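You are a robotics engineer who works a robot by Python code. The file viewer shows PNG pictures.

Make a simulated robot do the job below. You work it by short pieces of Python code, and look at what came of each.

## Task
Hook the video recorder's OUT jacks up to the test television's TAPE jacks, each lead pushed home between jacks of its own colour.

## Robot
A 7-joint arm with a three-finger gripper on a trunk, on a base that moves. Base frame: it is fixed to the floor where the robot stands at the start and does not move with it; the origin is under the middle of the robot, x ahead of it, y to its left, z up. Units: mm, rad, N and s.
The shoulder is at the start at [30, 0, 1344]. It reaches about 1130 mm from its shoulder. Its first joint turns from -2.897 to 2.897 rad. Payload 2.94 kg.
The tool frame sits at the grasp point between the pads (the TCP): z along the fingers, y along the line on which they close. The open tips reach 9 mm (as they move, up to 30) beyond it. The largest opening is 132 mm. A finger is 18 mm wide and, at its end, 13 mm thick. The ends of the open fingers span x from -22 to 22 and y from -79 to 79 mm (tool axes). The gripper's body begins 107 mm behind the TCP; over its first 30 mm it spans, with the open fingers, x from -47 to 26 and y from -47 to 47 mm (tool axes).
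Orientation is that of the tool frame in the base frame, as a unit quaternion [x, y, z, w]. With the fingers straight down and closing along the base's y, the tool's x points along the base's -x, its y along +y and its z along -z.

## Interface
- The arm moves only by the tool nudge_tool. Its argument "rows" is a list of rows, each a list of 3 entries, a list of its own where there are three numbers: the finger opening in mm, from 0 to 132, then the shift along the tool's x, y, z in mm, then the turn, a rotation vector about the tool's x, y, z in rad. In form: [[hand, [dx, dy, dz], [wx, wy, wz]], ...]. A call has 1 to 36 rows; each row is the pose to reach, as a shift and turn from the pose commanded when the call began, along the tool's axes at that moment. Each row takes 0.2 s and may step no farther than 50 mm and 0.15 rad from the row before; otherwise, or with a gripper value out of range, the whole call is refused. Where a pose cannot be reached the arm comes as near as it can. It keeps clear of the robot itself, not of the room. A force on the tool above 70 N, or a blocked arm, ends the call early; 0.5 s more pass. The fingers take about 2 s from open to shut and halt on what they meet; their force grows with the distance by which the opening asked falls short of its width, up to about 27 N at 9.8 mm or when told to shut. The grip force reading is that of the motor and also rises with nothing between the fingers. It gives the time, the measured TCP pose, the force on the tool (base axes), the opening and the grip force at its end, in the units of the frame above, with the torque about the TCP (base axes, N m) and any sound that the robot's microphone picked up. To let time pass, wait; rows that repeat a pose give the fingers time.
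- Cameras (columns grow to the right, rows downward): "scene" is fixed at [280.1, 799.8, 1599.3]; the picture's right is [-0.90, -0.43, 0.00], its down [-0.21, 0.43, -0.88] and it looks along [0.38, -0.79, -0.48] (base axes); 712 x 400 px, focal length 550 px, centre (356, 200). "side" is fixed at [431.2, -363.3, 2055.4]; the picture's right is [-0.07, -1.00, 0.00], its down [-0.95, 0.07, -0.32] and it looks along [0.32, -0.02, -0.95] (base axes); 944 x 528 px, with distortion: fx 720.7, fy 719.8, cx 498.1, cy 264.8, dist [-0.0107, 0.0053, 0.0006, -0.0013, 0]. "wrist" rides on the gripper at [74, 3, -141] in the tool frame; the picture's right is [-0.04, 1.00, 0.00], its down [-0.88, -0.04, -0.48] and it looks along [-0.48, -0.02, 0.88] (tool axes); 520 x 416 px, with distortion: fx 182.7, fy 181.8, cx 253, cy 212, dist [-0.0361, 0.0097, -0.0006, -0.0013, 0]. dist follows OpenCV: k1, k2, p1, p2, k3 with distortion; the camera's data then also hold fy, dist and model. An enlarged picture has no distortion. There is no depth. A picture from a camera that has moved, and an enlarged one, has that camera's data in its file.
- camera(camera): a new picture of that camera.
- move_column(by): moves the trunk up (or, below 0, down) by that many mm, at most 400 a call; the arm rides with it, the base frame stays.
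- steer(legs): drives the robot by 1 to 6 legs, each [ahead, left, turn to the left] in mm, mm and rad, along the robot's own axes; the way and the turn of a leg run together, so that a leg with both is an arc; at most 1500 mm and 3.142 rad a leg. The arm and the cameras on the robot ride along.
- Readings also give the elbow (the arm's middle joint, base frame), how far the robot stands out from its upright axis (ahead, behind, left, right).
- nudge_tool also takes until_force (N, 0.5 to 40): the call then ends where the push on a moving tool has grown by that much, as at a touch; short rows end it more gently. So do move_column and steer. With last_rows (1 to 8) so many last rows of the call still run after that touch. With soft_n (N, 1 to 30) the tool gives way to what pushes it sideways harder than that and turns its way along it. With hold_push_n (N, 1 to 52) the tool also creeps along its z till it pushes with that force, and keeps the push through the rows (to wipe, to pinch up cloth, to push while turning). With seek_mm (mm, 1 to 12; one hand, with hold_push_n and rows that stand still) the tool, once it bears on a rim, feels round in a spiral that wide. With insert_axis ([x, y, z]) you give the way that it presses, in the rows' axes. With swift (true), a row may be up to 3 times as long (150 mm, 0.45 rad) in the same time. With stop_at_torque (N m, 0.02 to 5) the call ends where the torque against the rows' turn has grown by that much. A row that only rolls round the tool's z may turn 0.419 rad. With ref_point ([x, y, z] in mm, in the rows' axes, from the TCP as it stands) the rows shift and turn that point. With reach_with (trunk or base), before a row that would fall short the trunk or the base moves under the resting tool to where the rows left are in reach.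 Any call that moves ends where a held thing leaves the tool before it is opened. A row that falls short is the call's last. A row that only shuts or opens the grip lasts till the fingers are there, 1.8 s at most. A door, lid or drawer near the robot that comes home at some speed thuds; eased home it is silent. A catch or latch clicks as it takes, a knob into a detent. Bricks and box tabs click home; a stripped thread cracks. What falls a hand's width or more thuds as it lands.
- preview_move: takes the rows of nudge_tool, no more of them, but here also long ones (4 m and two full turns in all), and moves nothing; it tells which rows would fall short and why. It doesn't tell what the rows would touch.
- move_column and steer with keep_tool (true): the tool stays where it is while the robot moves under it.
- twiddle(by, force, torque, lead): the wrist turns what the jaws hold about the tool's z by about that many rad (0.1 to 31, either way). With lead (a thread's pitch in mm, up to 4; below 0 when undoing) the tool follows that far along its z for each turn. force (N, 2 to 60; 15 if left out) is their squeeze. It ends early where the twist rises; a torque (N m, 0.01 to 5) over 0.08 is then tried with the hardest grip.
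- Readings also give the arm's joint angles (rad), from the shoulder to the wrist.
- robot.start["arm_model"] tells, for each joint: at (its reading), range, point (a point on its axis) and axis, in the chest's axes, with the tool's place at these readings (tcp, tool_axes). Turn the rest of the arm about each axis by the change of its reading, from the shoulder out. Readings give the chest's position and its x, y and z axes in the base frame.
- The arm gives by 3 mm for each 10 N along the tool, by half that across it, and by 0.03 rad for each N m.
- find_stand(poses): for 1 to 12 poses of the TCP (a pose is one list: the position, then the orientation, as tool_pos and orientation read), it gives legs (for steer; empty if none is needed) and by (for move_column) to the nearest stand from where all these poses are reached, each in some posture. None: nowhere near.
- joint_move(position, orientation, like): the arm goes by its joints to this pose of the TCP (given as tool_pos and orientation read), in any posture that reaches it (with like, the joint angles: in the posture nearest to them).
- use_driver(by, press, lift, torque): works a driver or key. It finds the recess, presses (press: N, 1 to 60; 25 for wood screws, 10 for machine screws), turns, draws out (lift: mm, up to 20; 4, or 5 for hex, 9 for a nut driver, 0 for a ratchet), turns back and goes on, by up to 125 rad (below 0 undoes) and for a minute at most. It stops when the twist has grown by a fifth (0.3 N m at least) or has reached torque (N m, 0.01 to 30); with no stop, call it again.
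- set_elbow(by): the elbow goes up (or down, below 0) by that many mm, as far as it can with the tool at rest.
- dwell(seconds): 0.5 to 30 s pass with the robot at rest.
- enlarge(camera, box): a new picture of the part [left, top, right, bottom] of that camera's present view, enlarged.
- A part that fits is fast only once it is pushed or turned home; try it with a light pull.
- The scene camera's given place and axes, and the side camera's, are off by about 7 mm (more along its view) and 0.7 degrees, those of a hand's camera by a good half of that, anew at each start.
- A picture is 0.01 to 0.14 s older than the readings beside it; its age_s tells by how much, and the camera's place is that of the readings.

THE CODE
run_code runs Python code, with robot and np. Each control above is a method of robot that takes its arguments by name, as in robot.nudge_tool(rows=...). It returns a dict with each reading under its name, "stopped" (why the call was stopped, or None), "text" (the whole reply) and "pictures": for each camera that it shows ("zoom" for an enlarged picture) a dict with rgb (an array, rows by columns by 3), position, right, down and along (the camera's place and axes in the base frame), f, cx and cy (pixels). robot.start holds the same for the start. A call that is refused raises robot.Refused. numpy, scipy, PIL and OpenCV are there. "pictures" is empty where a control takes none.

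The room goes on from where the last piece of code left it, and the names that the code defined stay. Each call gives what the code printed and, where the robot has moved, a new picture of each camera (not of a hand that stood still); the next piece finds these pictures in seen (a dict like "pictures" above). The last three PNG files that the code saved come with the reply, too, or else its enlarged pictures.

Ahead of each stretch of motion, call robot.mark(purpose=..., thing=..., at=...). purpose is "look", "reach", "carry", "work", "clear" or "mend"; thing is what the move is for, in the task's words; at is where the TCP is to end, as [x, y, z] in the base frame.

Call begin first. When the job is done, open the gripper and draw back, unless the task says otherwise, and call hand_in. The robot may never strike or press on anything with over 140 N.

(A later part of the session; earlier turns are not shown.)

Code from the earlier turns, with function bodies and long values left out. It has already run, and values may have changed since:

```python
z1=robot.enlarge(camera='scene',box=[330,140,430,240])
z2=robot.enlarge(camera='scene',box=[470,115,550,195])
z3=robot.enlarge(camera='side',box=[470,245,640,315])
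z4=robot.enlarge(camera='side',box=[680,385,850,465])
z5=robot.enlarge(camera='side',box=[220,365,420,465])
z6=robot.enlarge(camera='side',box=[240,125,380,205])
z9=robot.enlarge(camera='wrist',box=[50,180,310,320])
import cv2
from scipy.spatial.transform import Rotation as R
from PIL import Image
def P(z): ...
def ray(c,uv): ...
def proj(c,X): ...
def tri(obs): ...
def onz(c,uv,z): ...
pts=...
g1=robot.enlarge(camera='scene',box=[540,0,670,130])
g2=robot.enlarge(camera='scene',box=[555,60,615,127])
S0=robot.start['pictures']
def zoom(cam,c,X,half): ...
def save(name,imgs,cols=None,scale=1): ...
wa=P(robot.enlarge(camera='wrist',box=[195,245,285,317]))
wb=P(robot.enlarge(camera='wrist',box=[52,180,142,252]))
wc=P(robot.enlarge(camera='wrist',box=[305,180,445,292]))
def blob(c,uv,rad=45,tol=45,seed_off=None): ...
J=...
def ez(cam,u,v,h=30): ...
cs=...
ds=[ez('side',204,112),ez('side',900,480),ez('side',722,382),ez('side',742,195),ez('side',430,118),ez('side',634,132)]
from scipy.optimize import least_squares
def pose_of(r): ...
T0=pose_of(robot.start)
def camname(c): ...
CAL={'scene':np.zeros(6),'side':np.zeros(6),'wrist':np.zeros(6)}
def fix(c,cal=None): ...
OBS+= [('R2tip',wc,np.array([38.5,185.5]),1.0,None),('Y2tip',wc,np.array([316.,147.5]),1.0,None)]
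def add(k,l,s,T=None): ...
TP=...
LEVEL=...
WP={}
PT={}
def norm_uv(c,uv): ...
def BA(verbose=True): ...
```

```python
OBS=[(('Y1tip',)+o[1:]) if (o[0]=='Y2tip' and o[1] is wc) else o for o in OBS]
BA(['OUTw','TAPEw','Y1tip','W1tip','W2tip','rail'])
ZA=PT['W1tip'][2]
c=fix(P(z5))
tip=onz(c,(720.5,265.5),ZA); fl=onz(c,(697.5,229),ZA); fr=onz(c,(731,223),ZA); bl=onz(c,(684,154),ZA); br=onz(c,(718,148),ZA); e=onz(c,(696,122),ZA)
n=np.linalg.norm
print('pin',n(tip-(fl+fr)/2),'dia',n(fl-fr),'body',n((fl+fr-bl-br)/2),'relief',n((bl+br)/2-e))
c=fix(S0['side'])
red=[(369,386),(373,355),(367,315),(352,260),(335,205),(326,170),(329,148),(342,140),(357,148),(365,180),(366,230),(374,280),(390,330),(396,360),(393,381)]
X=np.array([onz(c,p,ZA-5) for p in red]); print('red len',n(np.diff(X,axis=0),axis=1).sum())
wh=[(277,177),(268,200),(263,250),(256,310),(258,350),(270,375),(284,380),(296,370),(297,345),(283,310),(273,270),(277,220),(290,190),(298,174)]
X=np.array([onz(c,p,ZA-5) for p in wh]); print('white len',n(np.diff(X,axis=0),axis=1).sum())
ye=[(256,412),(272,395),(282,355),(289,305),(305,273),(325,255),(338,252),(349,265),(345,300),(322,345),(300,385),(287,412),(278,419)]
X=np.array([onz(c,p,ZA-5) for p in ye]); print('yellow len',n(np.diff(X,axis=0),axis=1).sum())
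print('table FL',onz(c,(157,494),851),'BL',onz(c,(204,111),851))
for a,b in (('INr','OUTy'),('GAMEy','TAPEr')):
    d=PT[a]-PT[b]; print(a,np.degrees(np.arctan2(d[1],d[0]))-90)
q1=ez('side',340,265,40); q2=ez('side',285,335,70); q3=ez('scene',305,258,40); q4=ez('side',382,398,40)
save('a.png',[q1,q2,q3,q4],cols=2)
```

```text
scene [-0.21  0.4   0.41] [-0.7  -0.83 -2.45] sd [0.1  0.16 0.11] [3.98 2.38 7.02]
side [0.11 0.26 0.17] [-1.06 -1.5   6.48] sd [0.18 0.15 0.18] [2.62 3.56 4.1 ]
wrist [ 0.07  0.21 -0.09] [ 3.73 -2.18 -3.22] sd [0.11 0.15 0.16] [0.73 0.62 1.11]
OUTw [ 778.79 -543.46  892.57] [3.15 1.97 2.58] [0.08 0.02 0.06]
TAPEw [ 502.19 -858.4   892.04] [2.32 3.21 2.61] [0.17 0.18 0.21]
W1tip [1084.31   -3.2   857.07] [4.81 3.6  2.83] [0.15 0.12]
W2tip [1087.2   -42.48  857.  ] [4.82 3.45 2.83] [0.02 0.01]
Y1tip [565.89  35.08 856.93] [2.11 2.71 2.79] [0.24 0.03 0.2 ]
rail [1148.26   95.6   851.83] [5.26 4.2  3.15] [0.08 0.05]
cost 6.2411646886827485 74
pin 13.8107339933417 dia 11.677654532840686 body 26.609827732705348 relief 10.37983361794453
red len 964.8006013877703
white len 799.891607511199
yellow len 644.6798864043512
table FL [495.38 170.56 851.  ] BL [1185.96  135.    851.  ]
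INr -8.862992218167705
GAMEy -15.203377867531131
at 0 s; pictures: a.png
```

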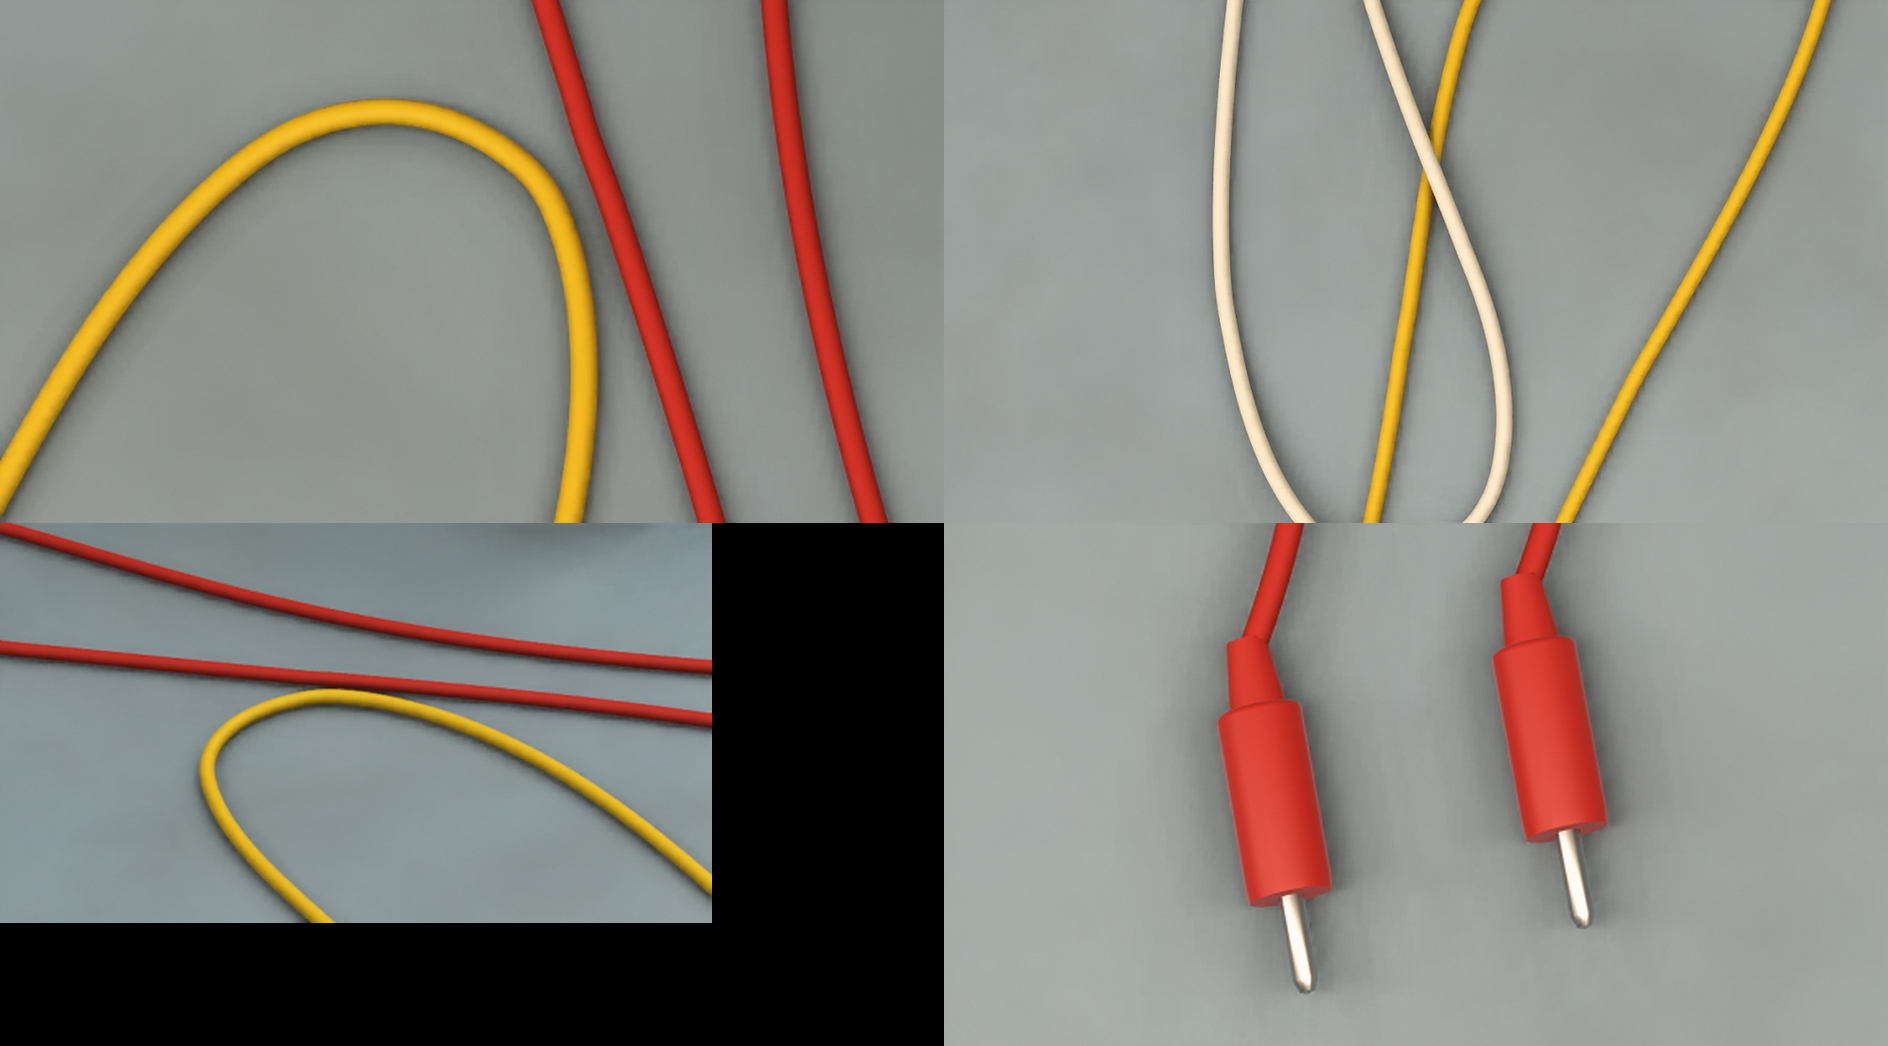

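```python
def onplane(c,uv,p,nv):
    o,d=ray(c,uv); return o+d*((p-o)@nv)/(d@nv)
hTV=np.radians(-15.2); aTV=np.array([np.cos(hTV),np.sin(hTV),0]); lTV=np.array([-aTV[1],aTV[0],0])
def tvc(X): d=X-PT['TAPEw']; return np.array([-d@aTV,d@lTV,d[2]])
for b in (0,5,10,15):
    p=PT['TAPEw']-aTV*b
    print(b,'side bottom',tvc(onplane(fix(P(z4)),(700,291),p,aTV)),tvc(onplane(fix(P(z4)),(500,249),p,aTV)),'scene bottom',tvc(onplane(fix(P(z2)),(350,131),p,aTV)),'wrist',tvc(onplane(fix(wb),(250,295),p,aTV)))
print('side top',tvc(onplane(fix(P(z4)),(600,122),PT['TAPEw'],aTV)))
# hand outline in the plane y=0 of the tool
c=fix(P(g1))
for nm,uv,y in [('box low',(268,147),15),('box top',(277,92),15),('box low0',(268,147),0),('ring',(301,85),0),('flange',(312,40),0),('link',(312,5),0),('body low',(297,176),40),('joint1',(279,245),75),('joint3',(265,325),75)]:
    X=onplane(c,uv,T0[0]+T0[1][:,1]*y,T0[1][:,1]); print(nm,T0[1].T@(X-T0[0]))
t1=ez('scene',515,115,70); t2=ez('side',850,420,94)
save('a.png',[t1,t2])
```

```text
0 side bottom [ 0.   25.81 63.51] [-0.   81.52 68.69] scene bottom [ 0.   72.25 68.37] wrist [ 0.   12.65 67.82]
5 side bottom [ 5.   36.96 91.55] [ 5.   91.24 96.6 ] scene bottom [ 5.   83.58 73.3 ] wrist [ 5.   17.51 73.35]
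10 side bottom [ 10.    48.11 119.6 ] [ 10.   100.96 124.51] scene bottom [10.   94.9  78.23] wrist [10.   22.37 78.88]
15 side bottom [ 15.    59.26 147.64] [ 15.   110.68 152.42] scene bottom [ 15.   106.23  83.16] wrist [15.   27.23 84.4 ]
side top [ -0.  124.9 251.5]
box low [ -46.39   15.   -117.2 ]
box top [ -46.93   15.   -152.55]
box low0 [ -47.54    0.   -113.89]
ring [ -34.15    0.   -155.31]
flange [ -32.56    0.   -183.7 ]
link [ -36.45    0.   -204.95]
body low [ -23.73   40.   -106.15]
joint1 [-24.6   75.   -69.92]
joint3 [-23.96  75.   -16.61]
at 0 s; pictures: a.png
```

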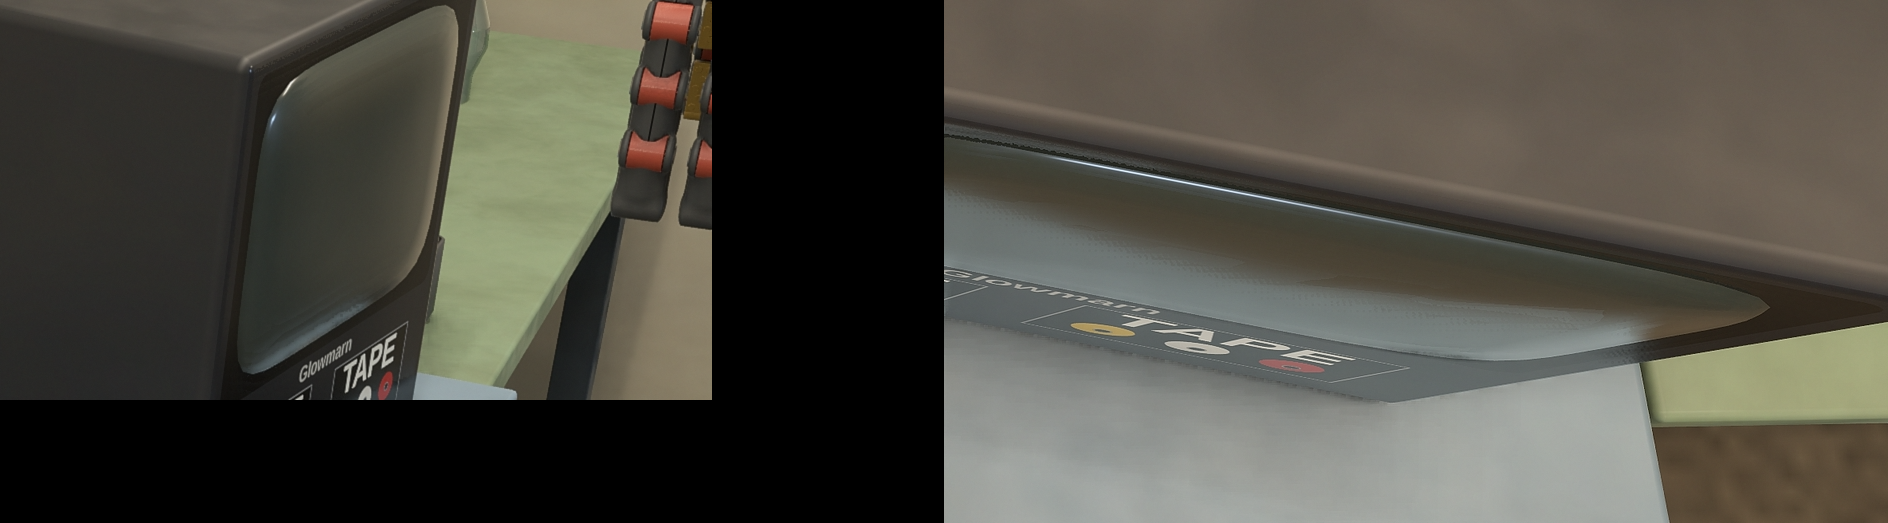

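```python
AM=robot.start['arm_model']
Q0=np.array(AM['at']); QR=np.array(AM['range']); AP=np.array(AM['point']); AA=np.array(AM['axis']); AA/=n(AA,axis=1)[:,None]
def fk(q,ch):
    Rm=np.eye(3); t=np.zeros(3)
    for i in range(7):
        Ri=R.from_rotvec(AA[i]*(q[i]-Q0[i])).as_matrix(); t=t+Rm@(AP[i]-Ri@AP[i]); Rm=Rm@Ri
    return ch+Rm@np.array(AM['tcp'])+t, Rm@R.from_matrix(np.array(AM['tool_axes']).T).as_matrix()
def ik(p,M,ch,q0):
    def f(q):
        a,b=fk(q,ch); return np.r_[a-p,300*R.from_matrix(b@M.T).as_rotvec(),0.5*(q-q0)]
    s=least_squares(f,np.clip(q0,QR[:,0]+1e-3,QR[:,1]-1e-3),bounds=(QR[:,0],QR[:,1])); return s.x,n(s.fun[:6])
def ori(head,tilt):
    # head: heading of the plug's pin (deg); tilt: lean of the fingers toward the pin (deg)
    return (R.from_euler('z',head,degrees=True)*R.from_euler('y',-tilt,degrees=True)*R.from_quat([0,1,0,0])).as_matrix()
print(ori(0,13))
tg={'R2':((645,-207,880),-172,2.7),'R1':((640,-167,880),-172,2.7),'W2':((1040,-42,880),0,0),'W1':((1038,-3,880),0,0),'Y2':((597,-17,880),159,-2.5),'OUTr':((750,-510,915),-9,-.5),'TVr':((463,-880,915),-15,-1),'TVy':((430,-810,930),-15,-1)}
for ch in ([4,0,1343],[154,-100,1343],[174,-80,1343]):
    print(ch)
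    for k,(p,h,q7) in tg.items():
        q0=Q0.copy(); q0[0]=-np.arctan2(p[1]-ch[1],p[0]-ch[0]); q0[6]=q7
        print('  ',k,*ik(np.array(p,float),ori(h,13),np.array(ch,float),q0))
print(robot.find_stand(poses=[list(map(float,p))+list(map(float,R.from_matrix(ori(h,13)).as_quat())) for p,h,_ in tg.values()])['text'])
```

```text
[[-0.97  0.    0.22]
 [ 0.    1.    0.  ]
 [-0.22  0.   -0.97]]
[4, 0, 1343]
   R2 [ 0.29  1.06  0.37  1.07 -0.12  0.86  2.8 ] 0.0018342756079009308
   R1 [ 0.24  1.02  0.4   1.12 -0.11  0.83  2.85] 0.0016324353199438897
   W2 [ 0.05  1.81 -0.18  0.28  0.01  0.85 -0.05] 83.73988934914658
   W1 [ 0.01  1.81 -0.18  0.28  0.    0.85 -0.01] 81.35709428653983
   Y2 [ 0.07  0.87  0.52  1.28  0.11  0.7  -2.93] 0.001214725849585928
   OUTr [ 0.65  1.47  0.04  0.57  0.14  0.87 -0.57] 0.007102525265337934
   TVr [ 1.16  1.77 -0.18  0.28  0.2   0.99 -0.97] 71.91975030575765
   TVy [ 1.17  1.75 -0.18  0.28  0.19  1.13 -0.97] 10.973809655027898
[154, -100, 1343]
   R2 [ 0.19  0.7   0.67  1.48 -0.14  0.52  2.94] 0.0008617847004730458
   R1 [ 0.12  0.68  0.68  1.5  -0.11  0.51  2.99] 0.0009104192491278116
   W2 [-0.07  1.39  0.14  0.69 -0.02  0.7   0.08] 0.00419367390553467
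   W1 [-0.12  1.4   0.13  0.68 -0.04  0.71  0.14] 0.004330063871856117
   Y2 [-0.12  0.57  0.8   1.56  0.26  0.43 -2.9 ] 0.0015971513644884707
   OUTr [ 0.67  0.83  0.54  1.2   0.29  0.39 -0.77] 0.0016231395808011602
   TVr [ 1.29  1.3   0.16  0.74  0.26  0.83 -1.19] 0.003729551612376619
   TVy [ 1.3   1.    0.38  1.03  0.33  0.65 -1.29] 0.001628942264262877
[174, -80, 1343]
   R2 [ 0.24  0.67  0.7   1.5  -0.17  0.5   2.93] 0.0008988733126577199
   R1 [ 0.16  0.65  0.71  1.53 -0.14  0.48  2.97] 0.0009639001407623122
   W2 [-0.05  1.29  0.21  0.79 -0.01  0.63  0.06] 0.002977743341615771
   W1 [-0.1   1.3   0.2   0.78 -0.03  0.63  0.12] 0.0030117502332233747
   Y2 [-0.09  0.53  0.84  1.59  0.26  0.4  -2.94] 0.0018229424630063725
   OUTr [ 0.71  0.82  0.56  1.2   0.31  0.39 -0.84] 0.0018032753298357826
   TVr [ 1.32  1.37  0.11  0.67  0.25  0.89 -1.2 ] 0.004792846822538987
   TVy [ 1.34  1.04  0.34  0.99  0.31  0.68 -1.31] 0.001812516467427228
legs: [[375.0, -225.0, 0.0]]
by: 0.0
at 0 s; pictures: scene, wrist, side
```

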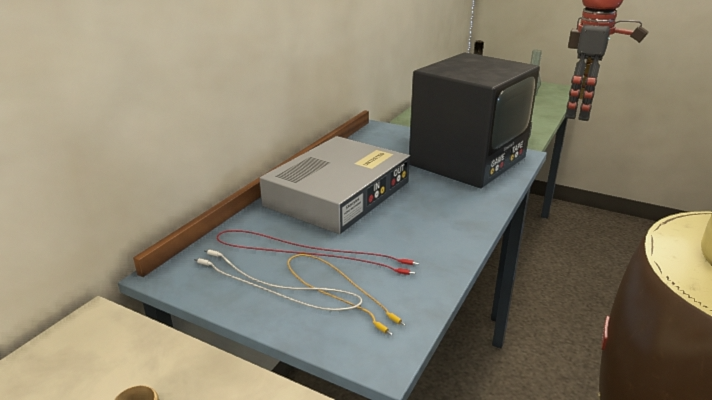

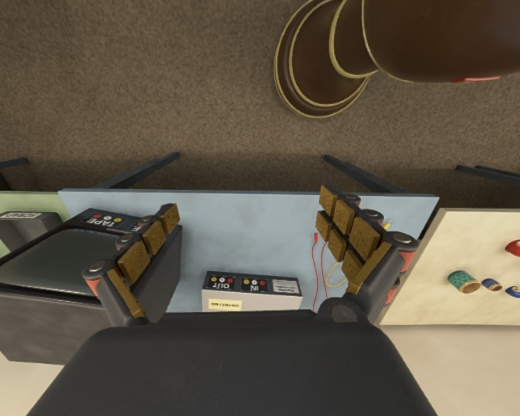

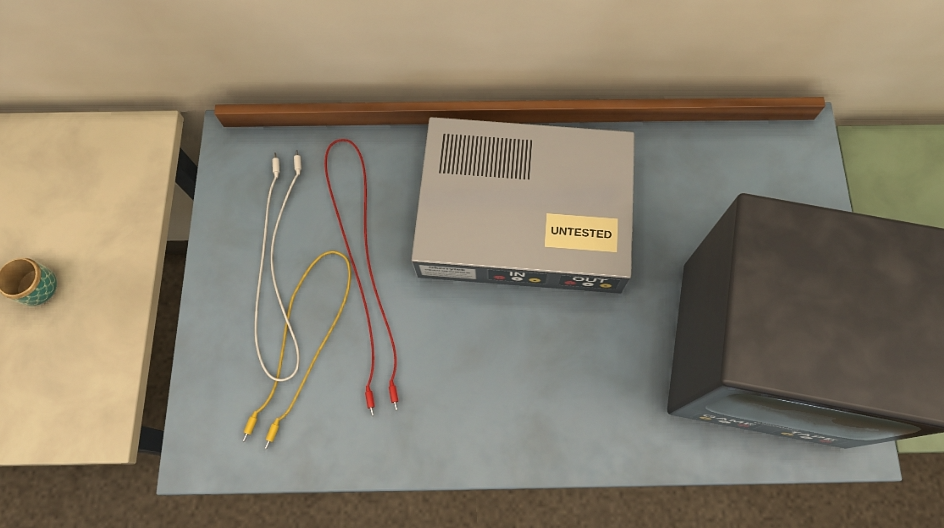

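```python
def plug_from(c,tipuv,tailuv,z=None):
    z=z or ZA; a=onz(fix(c),tipuv,z); b=onz(fix(c),tailuv,z); d=a-b
    return a,np.degrees(np.arctan2(d[1],d[0])),n(d)
PL={'R1':plug_from(q4,(1307-944,993-523),(1246-944,638-523)),'R2':plug_from(q4,(1584-944,928-523),(1520-944,575-523)),
'Y1':plug_from(P(z5),(111,388),(169,245)),'Y2':plug_from(P(z5),(215,422),(272,278)),'W1':plug_from(P(z6),(245,181),(254,342)),'W2':plug_from(P(z6),(385,163),(396,324))}
for k,v in PL.items(): print(k,v)
def hv(h): return np.array([np.cos(np.radians(h)),np.sin(np.radians(h)),0])
for k in ('R1','R2','Y2','W1','W2'):
    tg[k]=(PL[k][0]-hv(PL[k][1])*47+[0,0,25],PL[k][1],tg[k][2])
for ch in ([154,-60,1343],[154,-60,1243],[124,-60,1243],[124,-75,1243],[124,-60,1193]):
    print(ch)
    for k,(p,h,q7) in tg.items():
        q0=Q0.copy(); q0[0]=-np.arctan2(p[1]-ch[1],p[0]-ch[0]); q0[6]=q7
        M=ori(h,13); w=np.array(p)-M[:,2]*268
        print('  ',k,*ik(np.array(p,float),M,np.array(ch,float),q0),round(n(w-ch-AP[1])))
```

```text
R1 (array([ 591.72, -173.18,  857.07]), np.float64(-171.32312930287432), np.float64(50.95097885243607))
R2 (array([ 597.85, -212.11,  857.07]), np.float64(-171.39828786630767), np.float64(50.9001930653155))
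Y1 (array([565.86,  35.03, 857.07]), np.float64(158.88525516917545), np.float64(50.3798350621194))
Y2 (array([551.9 ,  -0.67, 857.07]), np.float64(158.82899353493997), np.float64(50.43948195346546))
W1 (array([1084.35,   -3.15,  857.07]), np.float64(4.206687655345317), np.float64(50.64403958878768))
W2 (array([1087.17,  -42.5 ,  857.07]), np.float64(4.292832451414231), np.float64(50.798701797311274))
[154, -60, 1343]
   R2 [ 0.26  0.7   0.66  1.46 -0.17  0.54  2.89] 0.0008175003943175447 577
   R1 [ 0.19  0.68  0.68  1.49 -0.15  0.51  2.94] 0.0008716296651461311 564
   W2 [-0.01  1.38  0.14  0.7   0.03  0.7  -0.08] 0.004047597491161038 824
   W1 [-0.06  1.37  0.15  0.71  0.01  0.69 -0.02] 0.003938060697187228 823
   Y2 [-0.04  0.57  0.8   1.57  0.22  0.42 -2.95] 0.0016116693048748591 513
   OUTr [ 0.72  0.89  0.49  1.14  0.28  0.44 -0.8 ] 0.0015356510084031966 696
   TVr [ 1.3   1.54 -0.01  0.5   0.23  1.01 -1.15] 0.0100250363718736 854
   TVy [ 1.32  1.12  0.28  0.91  0.29  0.74 -1.26] 0.002233982971909309 777
[154, -60, 1243]
   R2 [ 0.26  0.51  0.62  1.58 -0.15  0.65  2.86] 0.0005658062217970478 551
   R1 [ 0.19  0.48  0.63  1.61 -0.13  0.63  2.91] 0.0006083777299429795 536
   W2 [-0.01  1.17  0.18  0.81  0.02  0.75 -0.08] 0.0030755743987313064 806
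   W1 [-0.06  1.17  0.19  0.81  0.01  0.75 -0.02] 0.0030086194325275976 804
   Y2 [-0.04  0.37  0.72  1.72  0.18  0.55 -2.89] 0.0011125042074660672 482
   OUTr [ 0.72  0.73  0.46  1.23  0.23  0.54 -0.75] 0.001138049515507427 679
   TVr [ 1.3   1.32  0.05  0.63  0.22  1.05 -1.14] 0.006187236292920497 840
   TVy [ 1.32  0.96  0.28  0.99  0.27  0.83 -1.23] 0.0019986034860442724 763
[124, -60, 1243]
   R2 [ 0.25  0.57  0.58  1.51 -0.13  0.7   2.86] 0.0006038637489875545 579
   R1 [ 0.18  0.54  0.59  1.55 -0.11  0.68  2.91] 0.0006108765873808856 565
   W2 [-0.01  1.32  0.08  0.65  0.02  0.87 -0.08] 0.005258482049102207 836
   W1 [-0.06  1.31  0.09  0.66  0.01  0.86 -0.02] 0.005073679276947653 834
   Y2 [-0.04  0.43  0.68  1.66  0.16  0.59 -2.88] 0.0009747620510138693 512
   OUTr [ 0.69  0.79  0.41  1.17  0.21  0.58 -0.69] 0.0011442544984882961 702
   TVr [ 1.27  1.38  0.01  0.56  0.21  1.08 -1.09] 0.008038375575551043 849
   TVy [ 1.28  0.99  0.26  0.96  0.26  0.84 -1.18] 0.0021574336227076795 771
[124, -75, 1243]
   R2 [ 0.22  0.56  0.58  1.52 -0.12  0.7   2.88] 0.000608418330698399 576
   R1 [ 0.15  0.53  0.6   1.55 -0.11  0.68  2.93] 0.000622281189554802 563
   W2 [-0.03  1.32  0.08  0.65  0.02  0.87 -0.06] 0.005290632321128345 836
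   W1 [-0.07  1.32  0.08  0.65  0.    0.86 -0.  ] 0.005187269973214243 835
   Y2 [-0.07  0.43  0.68  1.66  0.17  0.59 -2.86] 0.0009591864972808745 512
   OUTr [ 0.67  0.76  0.43  1.2   0.21  0.56 -0.68] 0.001078850250810125 692
   TVr [ 1.26  1.28  0.08  0.66  0.22  1.01 -1.11] 0.005376737205284925 835
   TVy [ 1.27  0.94  0.29  1.01  0.27  0.8  -1.19] 0.001862215774908097 757
[124, -60, 1193]
   R2 [ 0.25  0.49  0.55  1.55 -0.12  0.77  2.84] 0.0005318544801576312 573
   R1 [ 0.18  0.46  0.57  1.59 -0.11  0.75  2.89] 0.0005294393768088283 558
   W2 [-0.01  1.24  0.09  0.68  0.02  0.9  -0.08] 0.004804083254564106 831
   W1 [-0.06  1.23  0.09  0.69  0.01  0.9  -0.02] 0.004651308446568422 830
   Y2 [-0.04  0.34  0.64  1.71  0.15  0.67 -2.86] 0.0008182001219104659 504
   OUTr [ 0.69  0.72  0.39  1.2   0.19  0.64 -0.67] 0.0010716373675275343 699
   TVr [ 1.27  1.3   0.02  0.59  0.21  1.12 -1.08] 0.007406711907706369 846
   TVy [ 1.28  0.92  0.25  0.98  0.25  0.89 -1.16] 0.0021456962449873575 769
at 0 s; pictures: none, as the robot has not moved
```

```python
from scipy.interpolate import CubicSpline, PchipInterpolator
from scipy.spatial.transform import Slerp
LAST=robot.start
def show(r):
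    global LAST; LAST=r
    p,M=pose_of(r); a=-M[:,0]; 
    print('stop',r['stopped'],'| pos',p,'head %.2f tilt %.2f roll %.2f'%(np.degrees(np.arctan2(-M[0,1],M[1,1])),np.degrees(np.arcsin(a[2])),np.degrees(np.arcsin(M[2,1]))),'F',r['ft_force'],'M',r['moment'],'w',r['gripper_width'],'g',r['grasp_force'],'q',r['joint angles'],'t',r['clock'])
    for l in r['text'].split('\n'):
        if l.split(':')[0] not in robot.start: print('   ',l)
    return r
robot.mark(purpose='reach',thing='red lead',at=[496,-492,1219])
r=show(robot.steer(legs=[[170,-75,0]])); print(r['text'])
```

```text
stop None | pos [ 494.7 -493.1 1218.8] head -0.11 tilt -0.11 roll 0.11 F [-0.6, -0.3, 0.2] M [0.0, -0.04, 0.01] w 131.9 g 0.0 q [0.955, 0.089, 0.461, 1.756, 0.0, 0.836, -0.956] t 2.6
clock: 2.6
tool_pos: [494.7, -493.1, 1218.8]
orientation: [0.001, 1.0, 0.001, -0.001]
ft_force: [-0.6, -0.3, 0.2]
moment: [0.0, -0.04, 0.01]
gripper_width: 131.9
grasp_force: 0.0
joint angles: [0.955, 0.089, 0.461, 1.756, 0.0, 0.836, -0.956]
elbow: [301.2, -216.0, 1733.9]
trunk travel left (down, up): [-408.0, 132.0]
robot x, y, heading: [171.7, -75.4, -0.003]
stands out: [390.0, 302.0, 270.0, 504.0]
chest position: [175.7, -77.6, 1341.8]
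chest axes: [[1.0, -0.0044, -0.0028], [0.0044, 1.0, 0.0021], [0.0028, -0.0021, 1.0]]
at 3 s; pictures: scene, wrist, side
```

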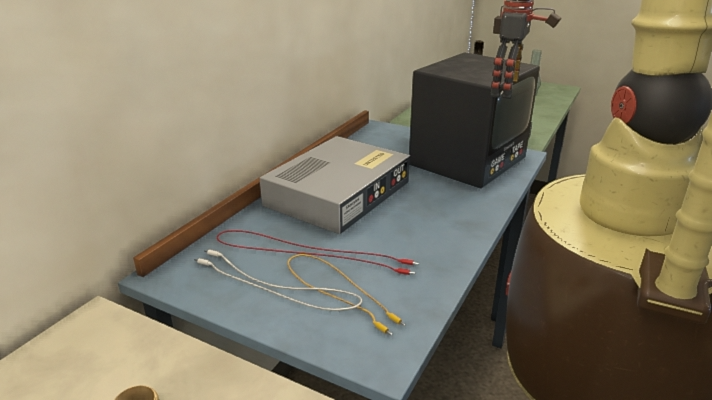

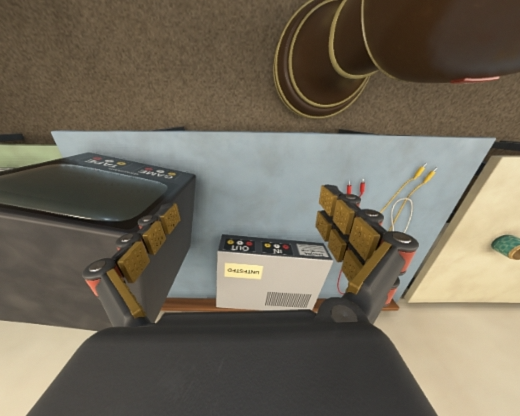

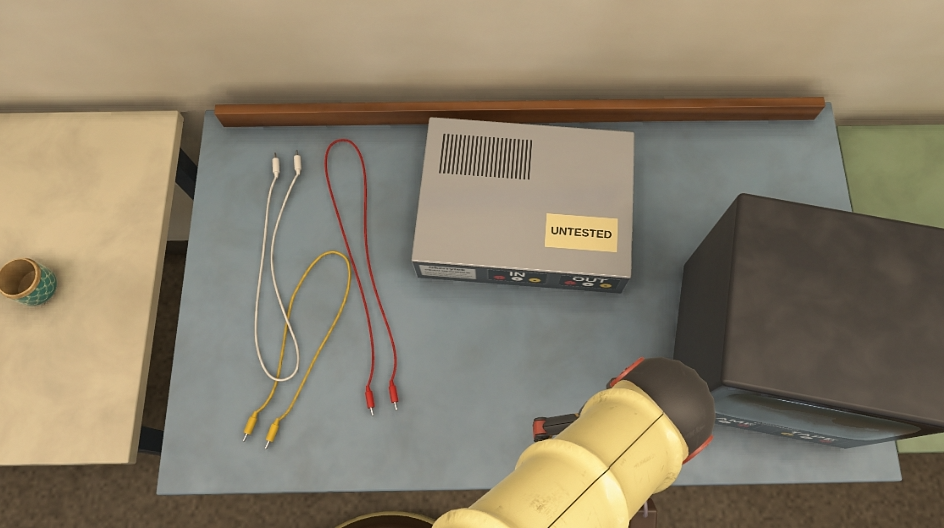

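```python
def wz(X,half=43,cam='wrist',base=None):
    c=base or (seen['wrist'] if cam=='wrist' else S0[cam])
    u,v=proj(fix(c),X); H,W=c['rgb'].shape[:2]; hh=half*H/W
    u=min(max(u,half),W-half); v=min(max(v,hh),H-hh)
    return P(robot.enlarge(camera=cam,box=[float(u-half),float(v-hh),float(u+half),float(v+hh)]))
def mk(c,Xs,col=(0,255,0)):
    im=c['rgb'].copy(); f=fix(c)
    for X in Xs:
        u,v=proj(f,X)
        if abs(u)<5000 and abs(v)<5000: cv2.drawMarker(im,(int(u),int(v)),col,cv2.MARKER_CROSS,7,1)
    return im
T1=pose_of(LAST)
a1=wz((PT['OUTr']+PT['INy'])/2); a2=wz((PT['TAPEy']+PT['GAMEr'])/2,55); a3=wz((PT['R1tip']+PT['Y2tip'])/2,55)
a4=wz(T1[0],60,'scene')
allp=[v for k,v in PT.items() if k not in TP]
save('a.png',[mk(a,allp) for a in (a1,a2,a3)]+[mk(a4,[T1[0]+T1[1]@PT[k] for k in TP])],cols=2,scale=1.3)
```

```text
at 3 s; pictures: a.png
```

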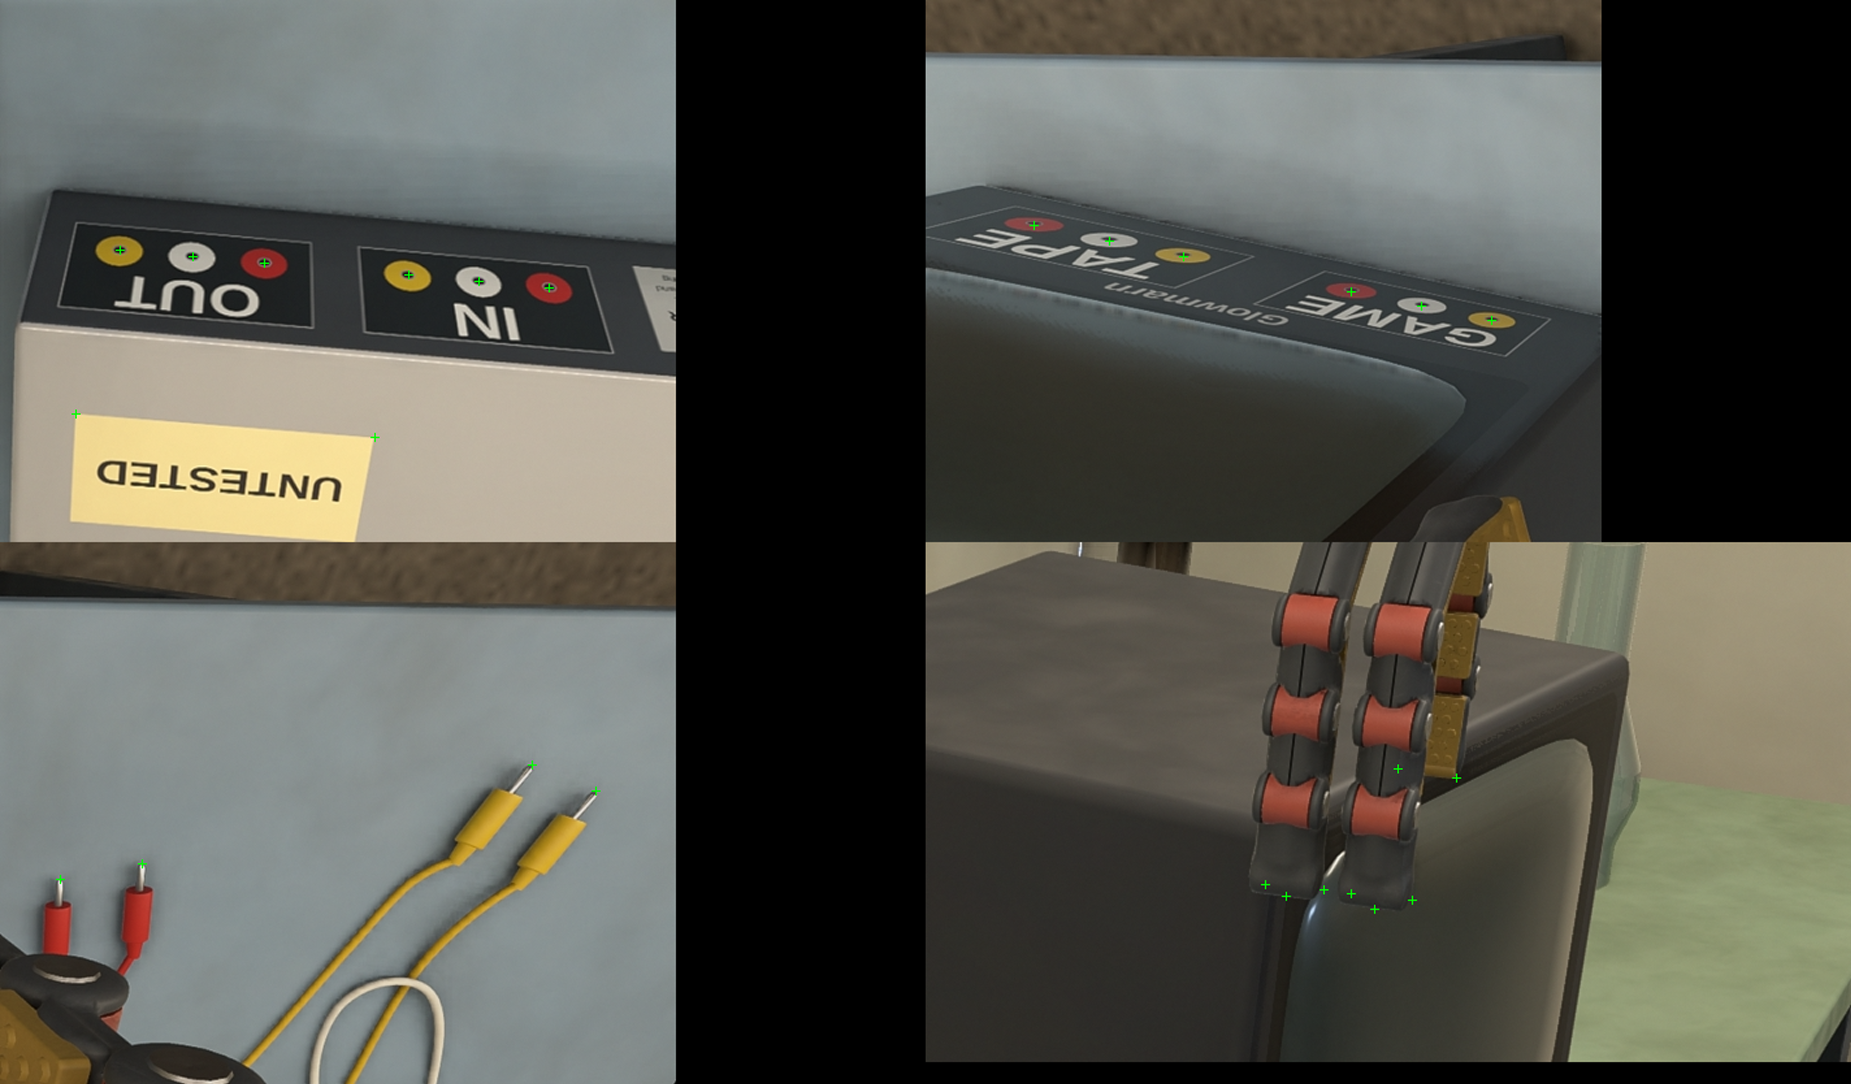

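```python
def addjacks(c,names,s=0.5,rad=45):
    for k in names:
        uv=proj(fix(c),PT[k]); b,a=blob(c,uv,rad)
        print(k,b-uv,a)
        if a>0: OBS.append((k,c,b,s,None))
addjacks(a1,['OUTr','OUTw','OUTy','INr','INw','INy']); addjacks(a2,['TAPEr','TAPEw','TAPEy','GAMEr','GAMEw','GAMEy'])
for k,uv in (('R2tip',(60,879)),('R1tip',(142,863)),('Y2tip',(533,765)),('Y1tip',(596,792))): add(k,[(a3,(uv[0]/1.3,(uv[1]-542)/1.3))],1)
BA(['OUTr','TAPEw','R1tip','R2tip']); ZA=PT['R2tip'][2]
def ori3(h,t,ro=0):
    return (R.from_euler('z',h,degrees=True)*R.from_euler('x',ro,degrees=True)*R.from_euler('y',-t,degrees=True)*R.from_quat([0,1,0,0])).as_matrix()
def state(r=None):
    p,M=pose_of(r or LAST); e=(R.from_matrix(M)*R.from_quat([0,1,0,0]).inv()).as_euler('ZXY',degrees=True)
    q=(r or LAST)['joint angles']; h0=-np.degrees(q[0]+q[6]); h=e[0]+360*round((h0-e[0])/360)
    return np.r_[p,h,-e[2],e[1]]
def plan(wps,hand,v=40,w=0.135,nmin=3,hand0=None,hfrac=(0,0)):
    s0=state(); W=np.array([s0]+[list(x)+[0]*(6-len(x)) for x in wps],float)
    def cost(D): return np.maximum(n(D[:,:3],axis=1)/v,np.radians(n(D[:,3:],axis=1))/w)
    t=np.r_[0,np.cumsum(cost(np.diff(W,axis=0))+1e-6)]
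    f=PchipInterpolator(t,W); tt=np.linspace(0,t[-1],800); S=f(tt); L=np.r_[0,np.cumsum(cost(np.diff(S,axis=0)))]
    N=nmin
    while True:
        k=np.arange(N)+1.; sp=np.minimum(1,np.minimum(k/3.,(N+1-k)/3.))
        if sp.sum()>=L[-1]: break
        N+=1
    S=f(np.interp(np.cumsum(sp)/sp.sum()*L[-1],L,tt))
    p,M=pose_of(LAST); rows=[]
    for i,s in enumerate(S):
        hd=hand if hand0 is None or (i+1)/N>hfrac[0] else hand0
        rows.append([float(hd),[float(x) for x in M.T@(s[:3]-p)],[float(x) for x in R.from_matrix(M.T@ori3(*s[3:])).as_rotvec()]])
    return rows,S
def go(wps,hand,check=True,kw={},**k):
    rows,S=plan(wps,hand,**k)
    assert len(rows)<=36,len(rows)
    return show(robot.nudge_tool(rows=rows,**kw))
def pv(wps,hand,**k):
    rows,S=plan(wps,hand,**k); print(len(rows),robot.preview_move(rows=rows)['text'])
h=PL['R2'][1]; pre=PT['R2tip']-hv(h)*47+[0,0,75]
wp=[[*pre,h,13]]
pv(wp,30)
```

```text
OUTr [-0.47  0.32] 627
OUTw [-0.44  0.32] 640
OUTy [-0.49  0.25] 644
INr [-0.42  0.53] 609
INw [-0.5   0.45] 608
INy [-0.44  0.45] 628
TAPEr [-0.5 -0.7] 369
TAPEw [-0.38 -0.65] 369
TAPEy [-0.27 -0.56] 361
GAMEr [-0.3 -0.5] 335
GAMEw [-0.43 -0.44] 341
GAMEy [-0.29 -0.38] 325
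scene [-0.21  0.46  0.47] [-2.49 -1.13 -3.39] sd [0.09 0.07 0.07] [1.73 2.09 2.22]
side [0.21 0.28 0.26] [-1.07  0.08  6.06] sd [0.15 0.12 0.06] [2.23 3.06 1.29]
wrist [ 0.03  0.18 -0.03] [ 3.84 -2.32 -3.06] sd [0.06 0.07 0.05] [0.55 0.51 1.  ]
OUTr [ 783.69 -514.46  892.63] [0.78 0.69 1.18] [0.22 0.23 0.05 0.32]
R1tip [ 592.52 -173.24  856.82] [0.82 0.97 1.24] [0.34 0.62 0.7 ]
R2tip [ 598.6  -212.3   856.81] [0.81 0.91 1.23] [0.54 0.22 0.68 0.24]
TAPEw [ 501.7  -858.25  892.21] [0.75 0.83 1.19] [0.22 0.14 0.4  0.41]
cost 8.61052311069423 90
25 every row is in reach
at 3 s; pictures: scene, wrist, side
```

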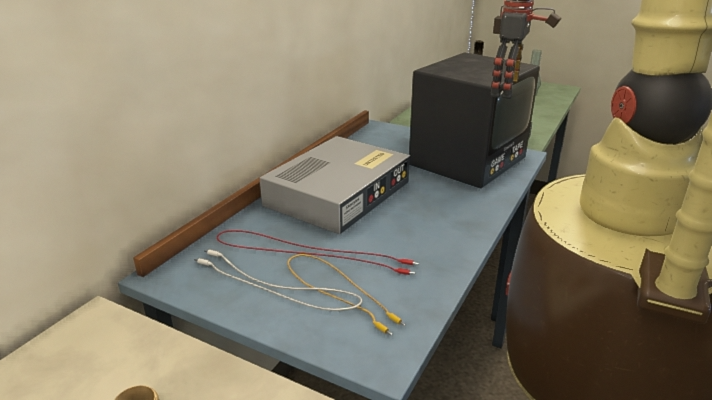

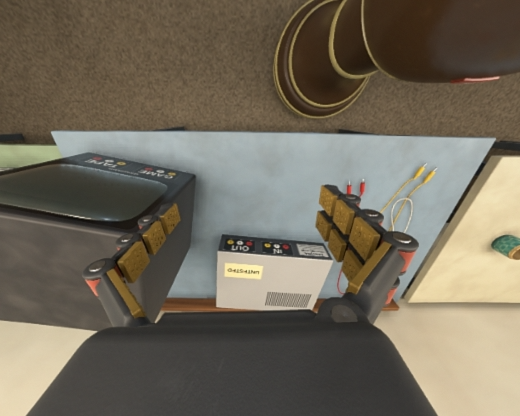

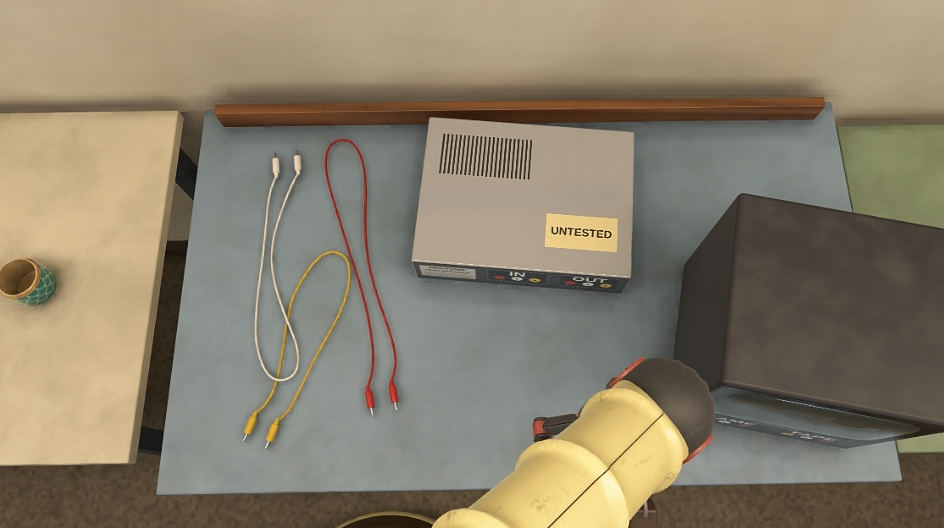

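```python
pre=PT['R2tip']-hv(h)*47+[0,0,65]
robot.mark(purpose='reach',thing='red lead, first plug',at=[float(x) for x in pre-[0,0,38]])
r=go([[*pre,h,13]],22)
def tw(X,r=None): p,M=pose_of(r or LAST); return p+M@np.array(X,float)
def wt(X,r=None): p,M=pose_of(r or LAST); return M.T@(np.array(X,float)-p)
def wcam(): return robot.camera(camera='wrist')['pictures']['wrist']
cw=wcam()
b1=wz(tw([0,0,30]),43,base=cw); b2=wz(tw([0,0,30]),58,'scene'); b3=wz(tw([0,0,30]),78,'side')
T2=pose_of(LAST)
tips=[tw([x,11,30]) for x in (-22,-4,4,22)]+[tw([x,-11,30]) for x in (-9,9)]
save('a.png',[mk(b,tips+[PT['R2tip'],PT['R1tip']]) for b in (b1,b2,b3)],cols=2)
```

```text
stop None | pos [ 646.2 -204.9  923.1] head -171.57 tilt 13.13 roll 0.07 F [0.7, 1.1, 0.0] M [-0.03, -0.01, -0.02] w 22.3 g 0.1 q [0.232, 0.442, 0.902, 1.419, -0.154, 0.593, 2.894] t 8.8
    joints allow a turn about the tool's z of: [0.0, -5.934]
at 9 s; pictures: scene, wrist, side, a.png
```

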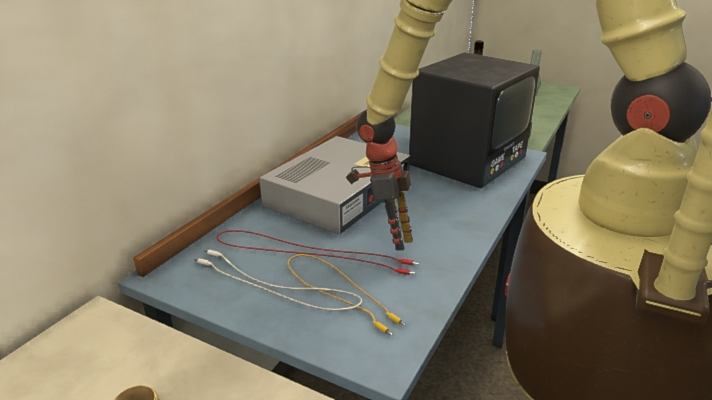

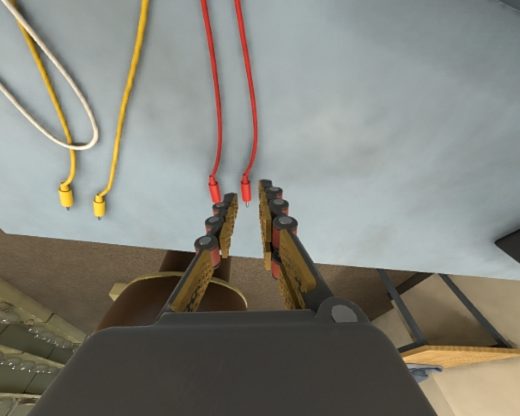

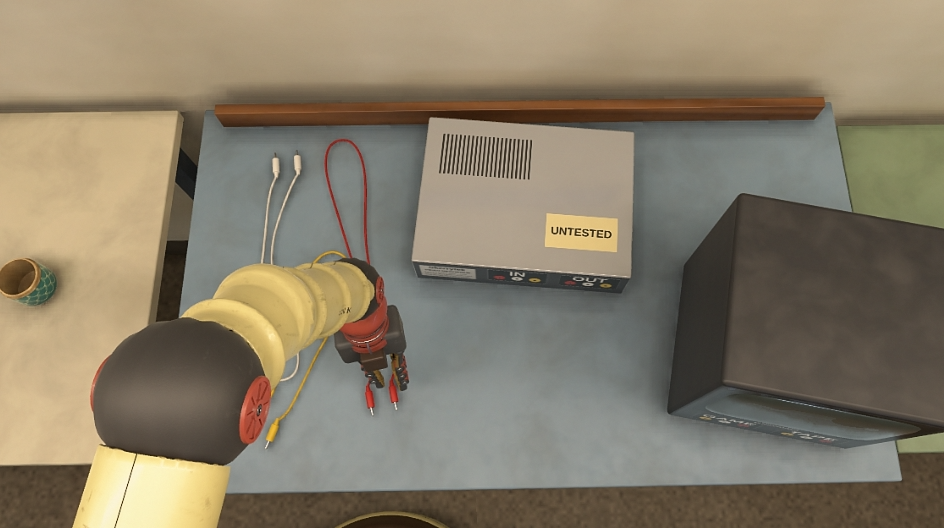

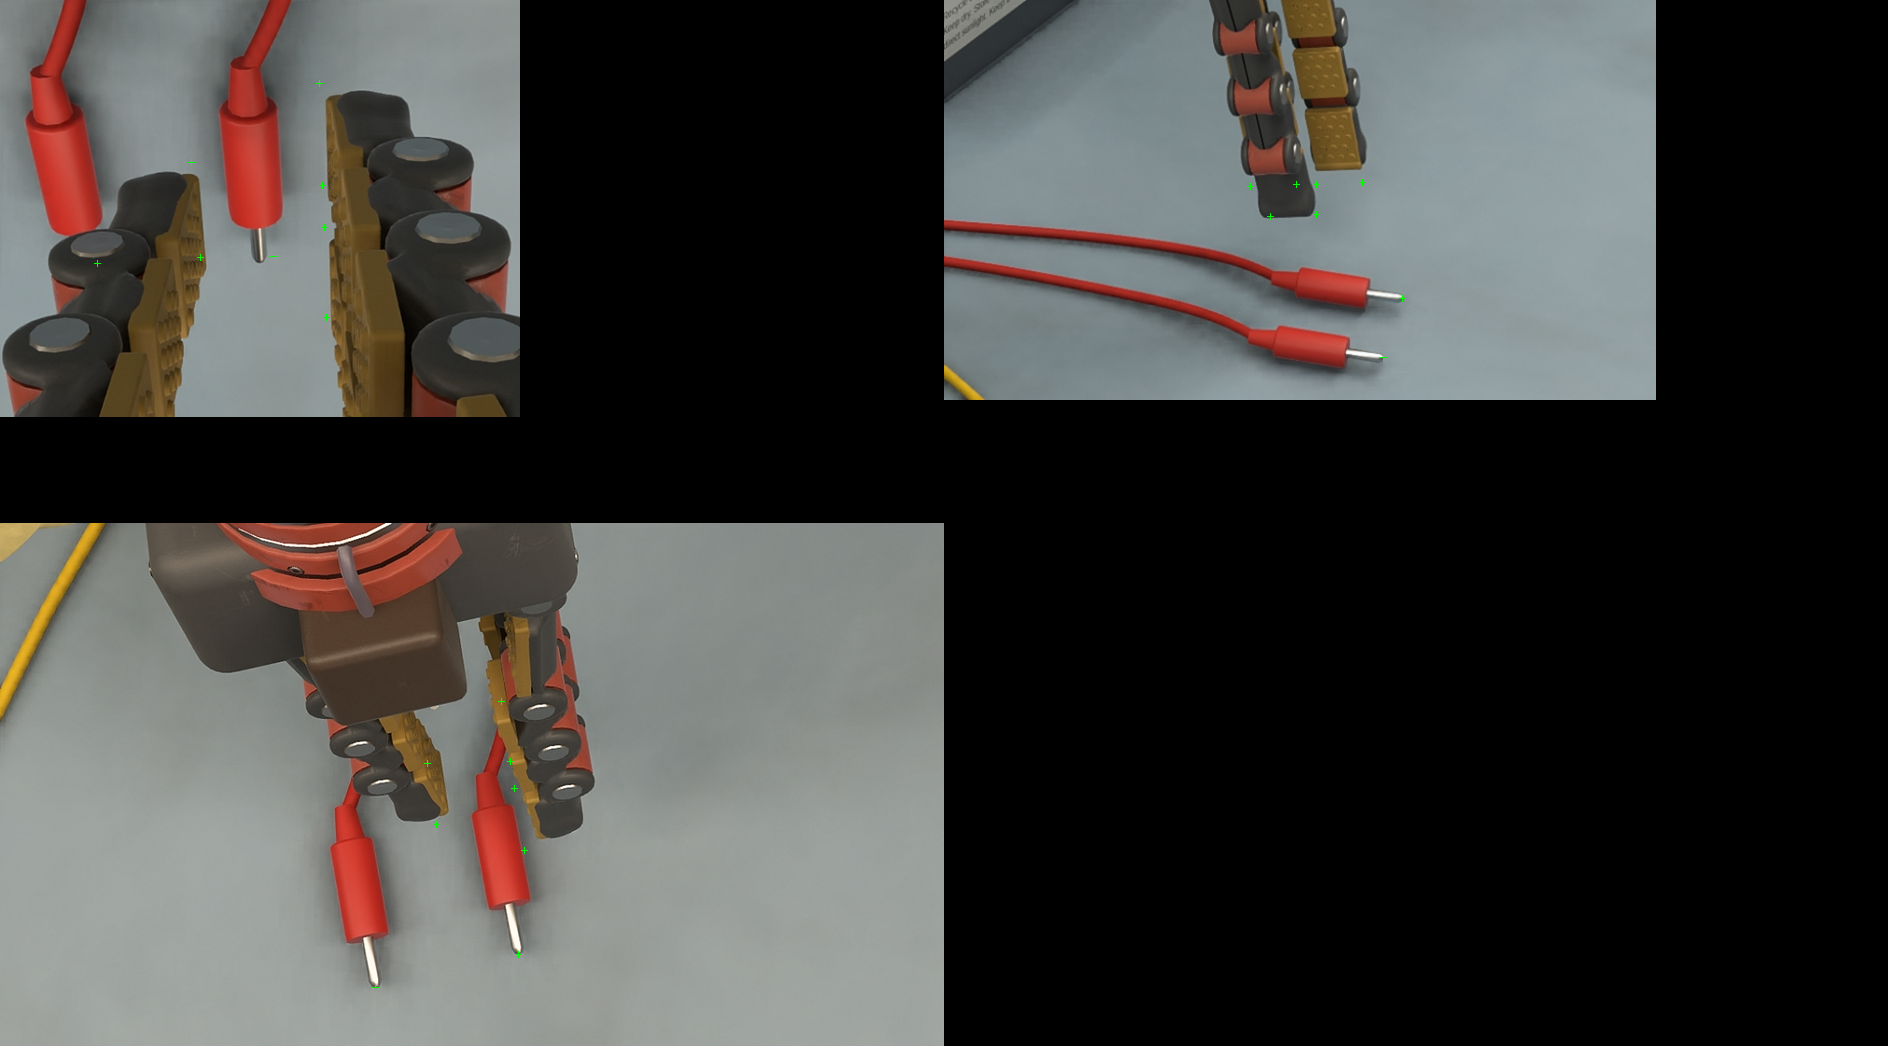

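```python
def crop(c,u,v,h=40,s=6,marks=()):
    im=c['rgb']; H,W=im.shape[:2]; x0=int(min(max(u-h,0),W-2*h)); y0=int(min(max(v-h,0),H-2*h))
    o=cv2.resize(im[y0:y0+2*h,x0:x0+2*h],None,fx=s,fy=s,interpolation=cv2.INTER_CUBIC)
    for m in [(u,v)]+list(marks): cv2.drawMarker(o,(int((m[0]-x0)*s),int((m[1]-y0)*s)),(0,255,0),cv2.MARKER_CROSS,11,1)
    return o
new=[('R2tip',b1,(259.5,263),None),('ra2',b1,(327,96),T2),('fd2',b2,(418,169),T2),('fd2',b3,(537,314),T2),('fc2',b2,(371,170),T2),('ta2',b1,(197,175),T2),('tb2',b1,(206,268),T2),('tb2',b3,(447,290),T2),('R2tip',b2,(458,298),None),('R2tip',b3,(518,430),None)]
b4=wz((PT['Y1tip']+PT['Y2tip'])/2,43,base=cw)
for k in ('Y1tip','Y2tip'): new.append((k,b4,tuple(proj(fix(b4),PT[k])),None))
print(new[-1][2],new[-2][2])
save('a.png',[crop(c,*uv,h=30,s=6) for k,c,uv,T in new],cols=4)
```

```text
(np.float64(353.6002479169017), np.float64(234.85214850942248)) (np.float64(164.02174613824764), np.float64(180.3067482902858))
at 9 s; pictures: a.png
```

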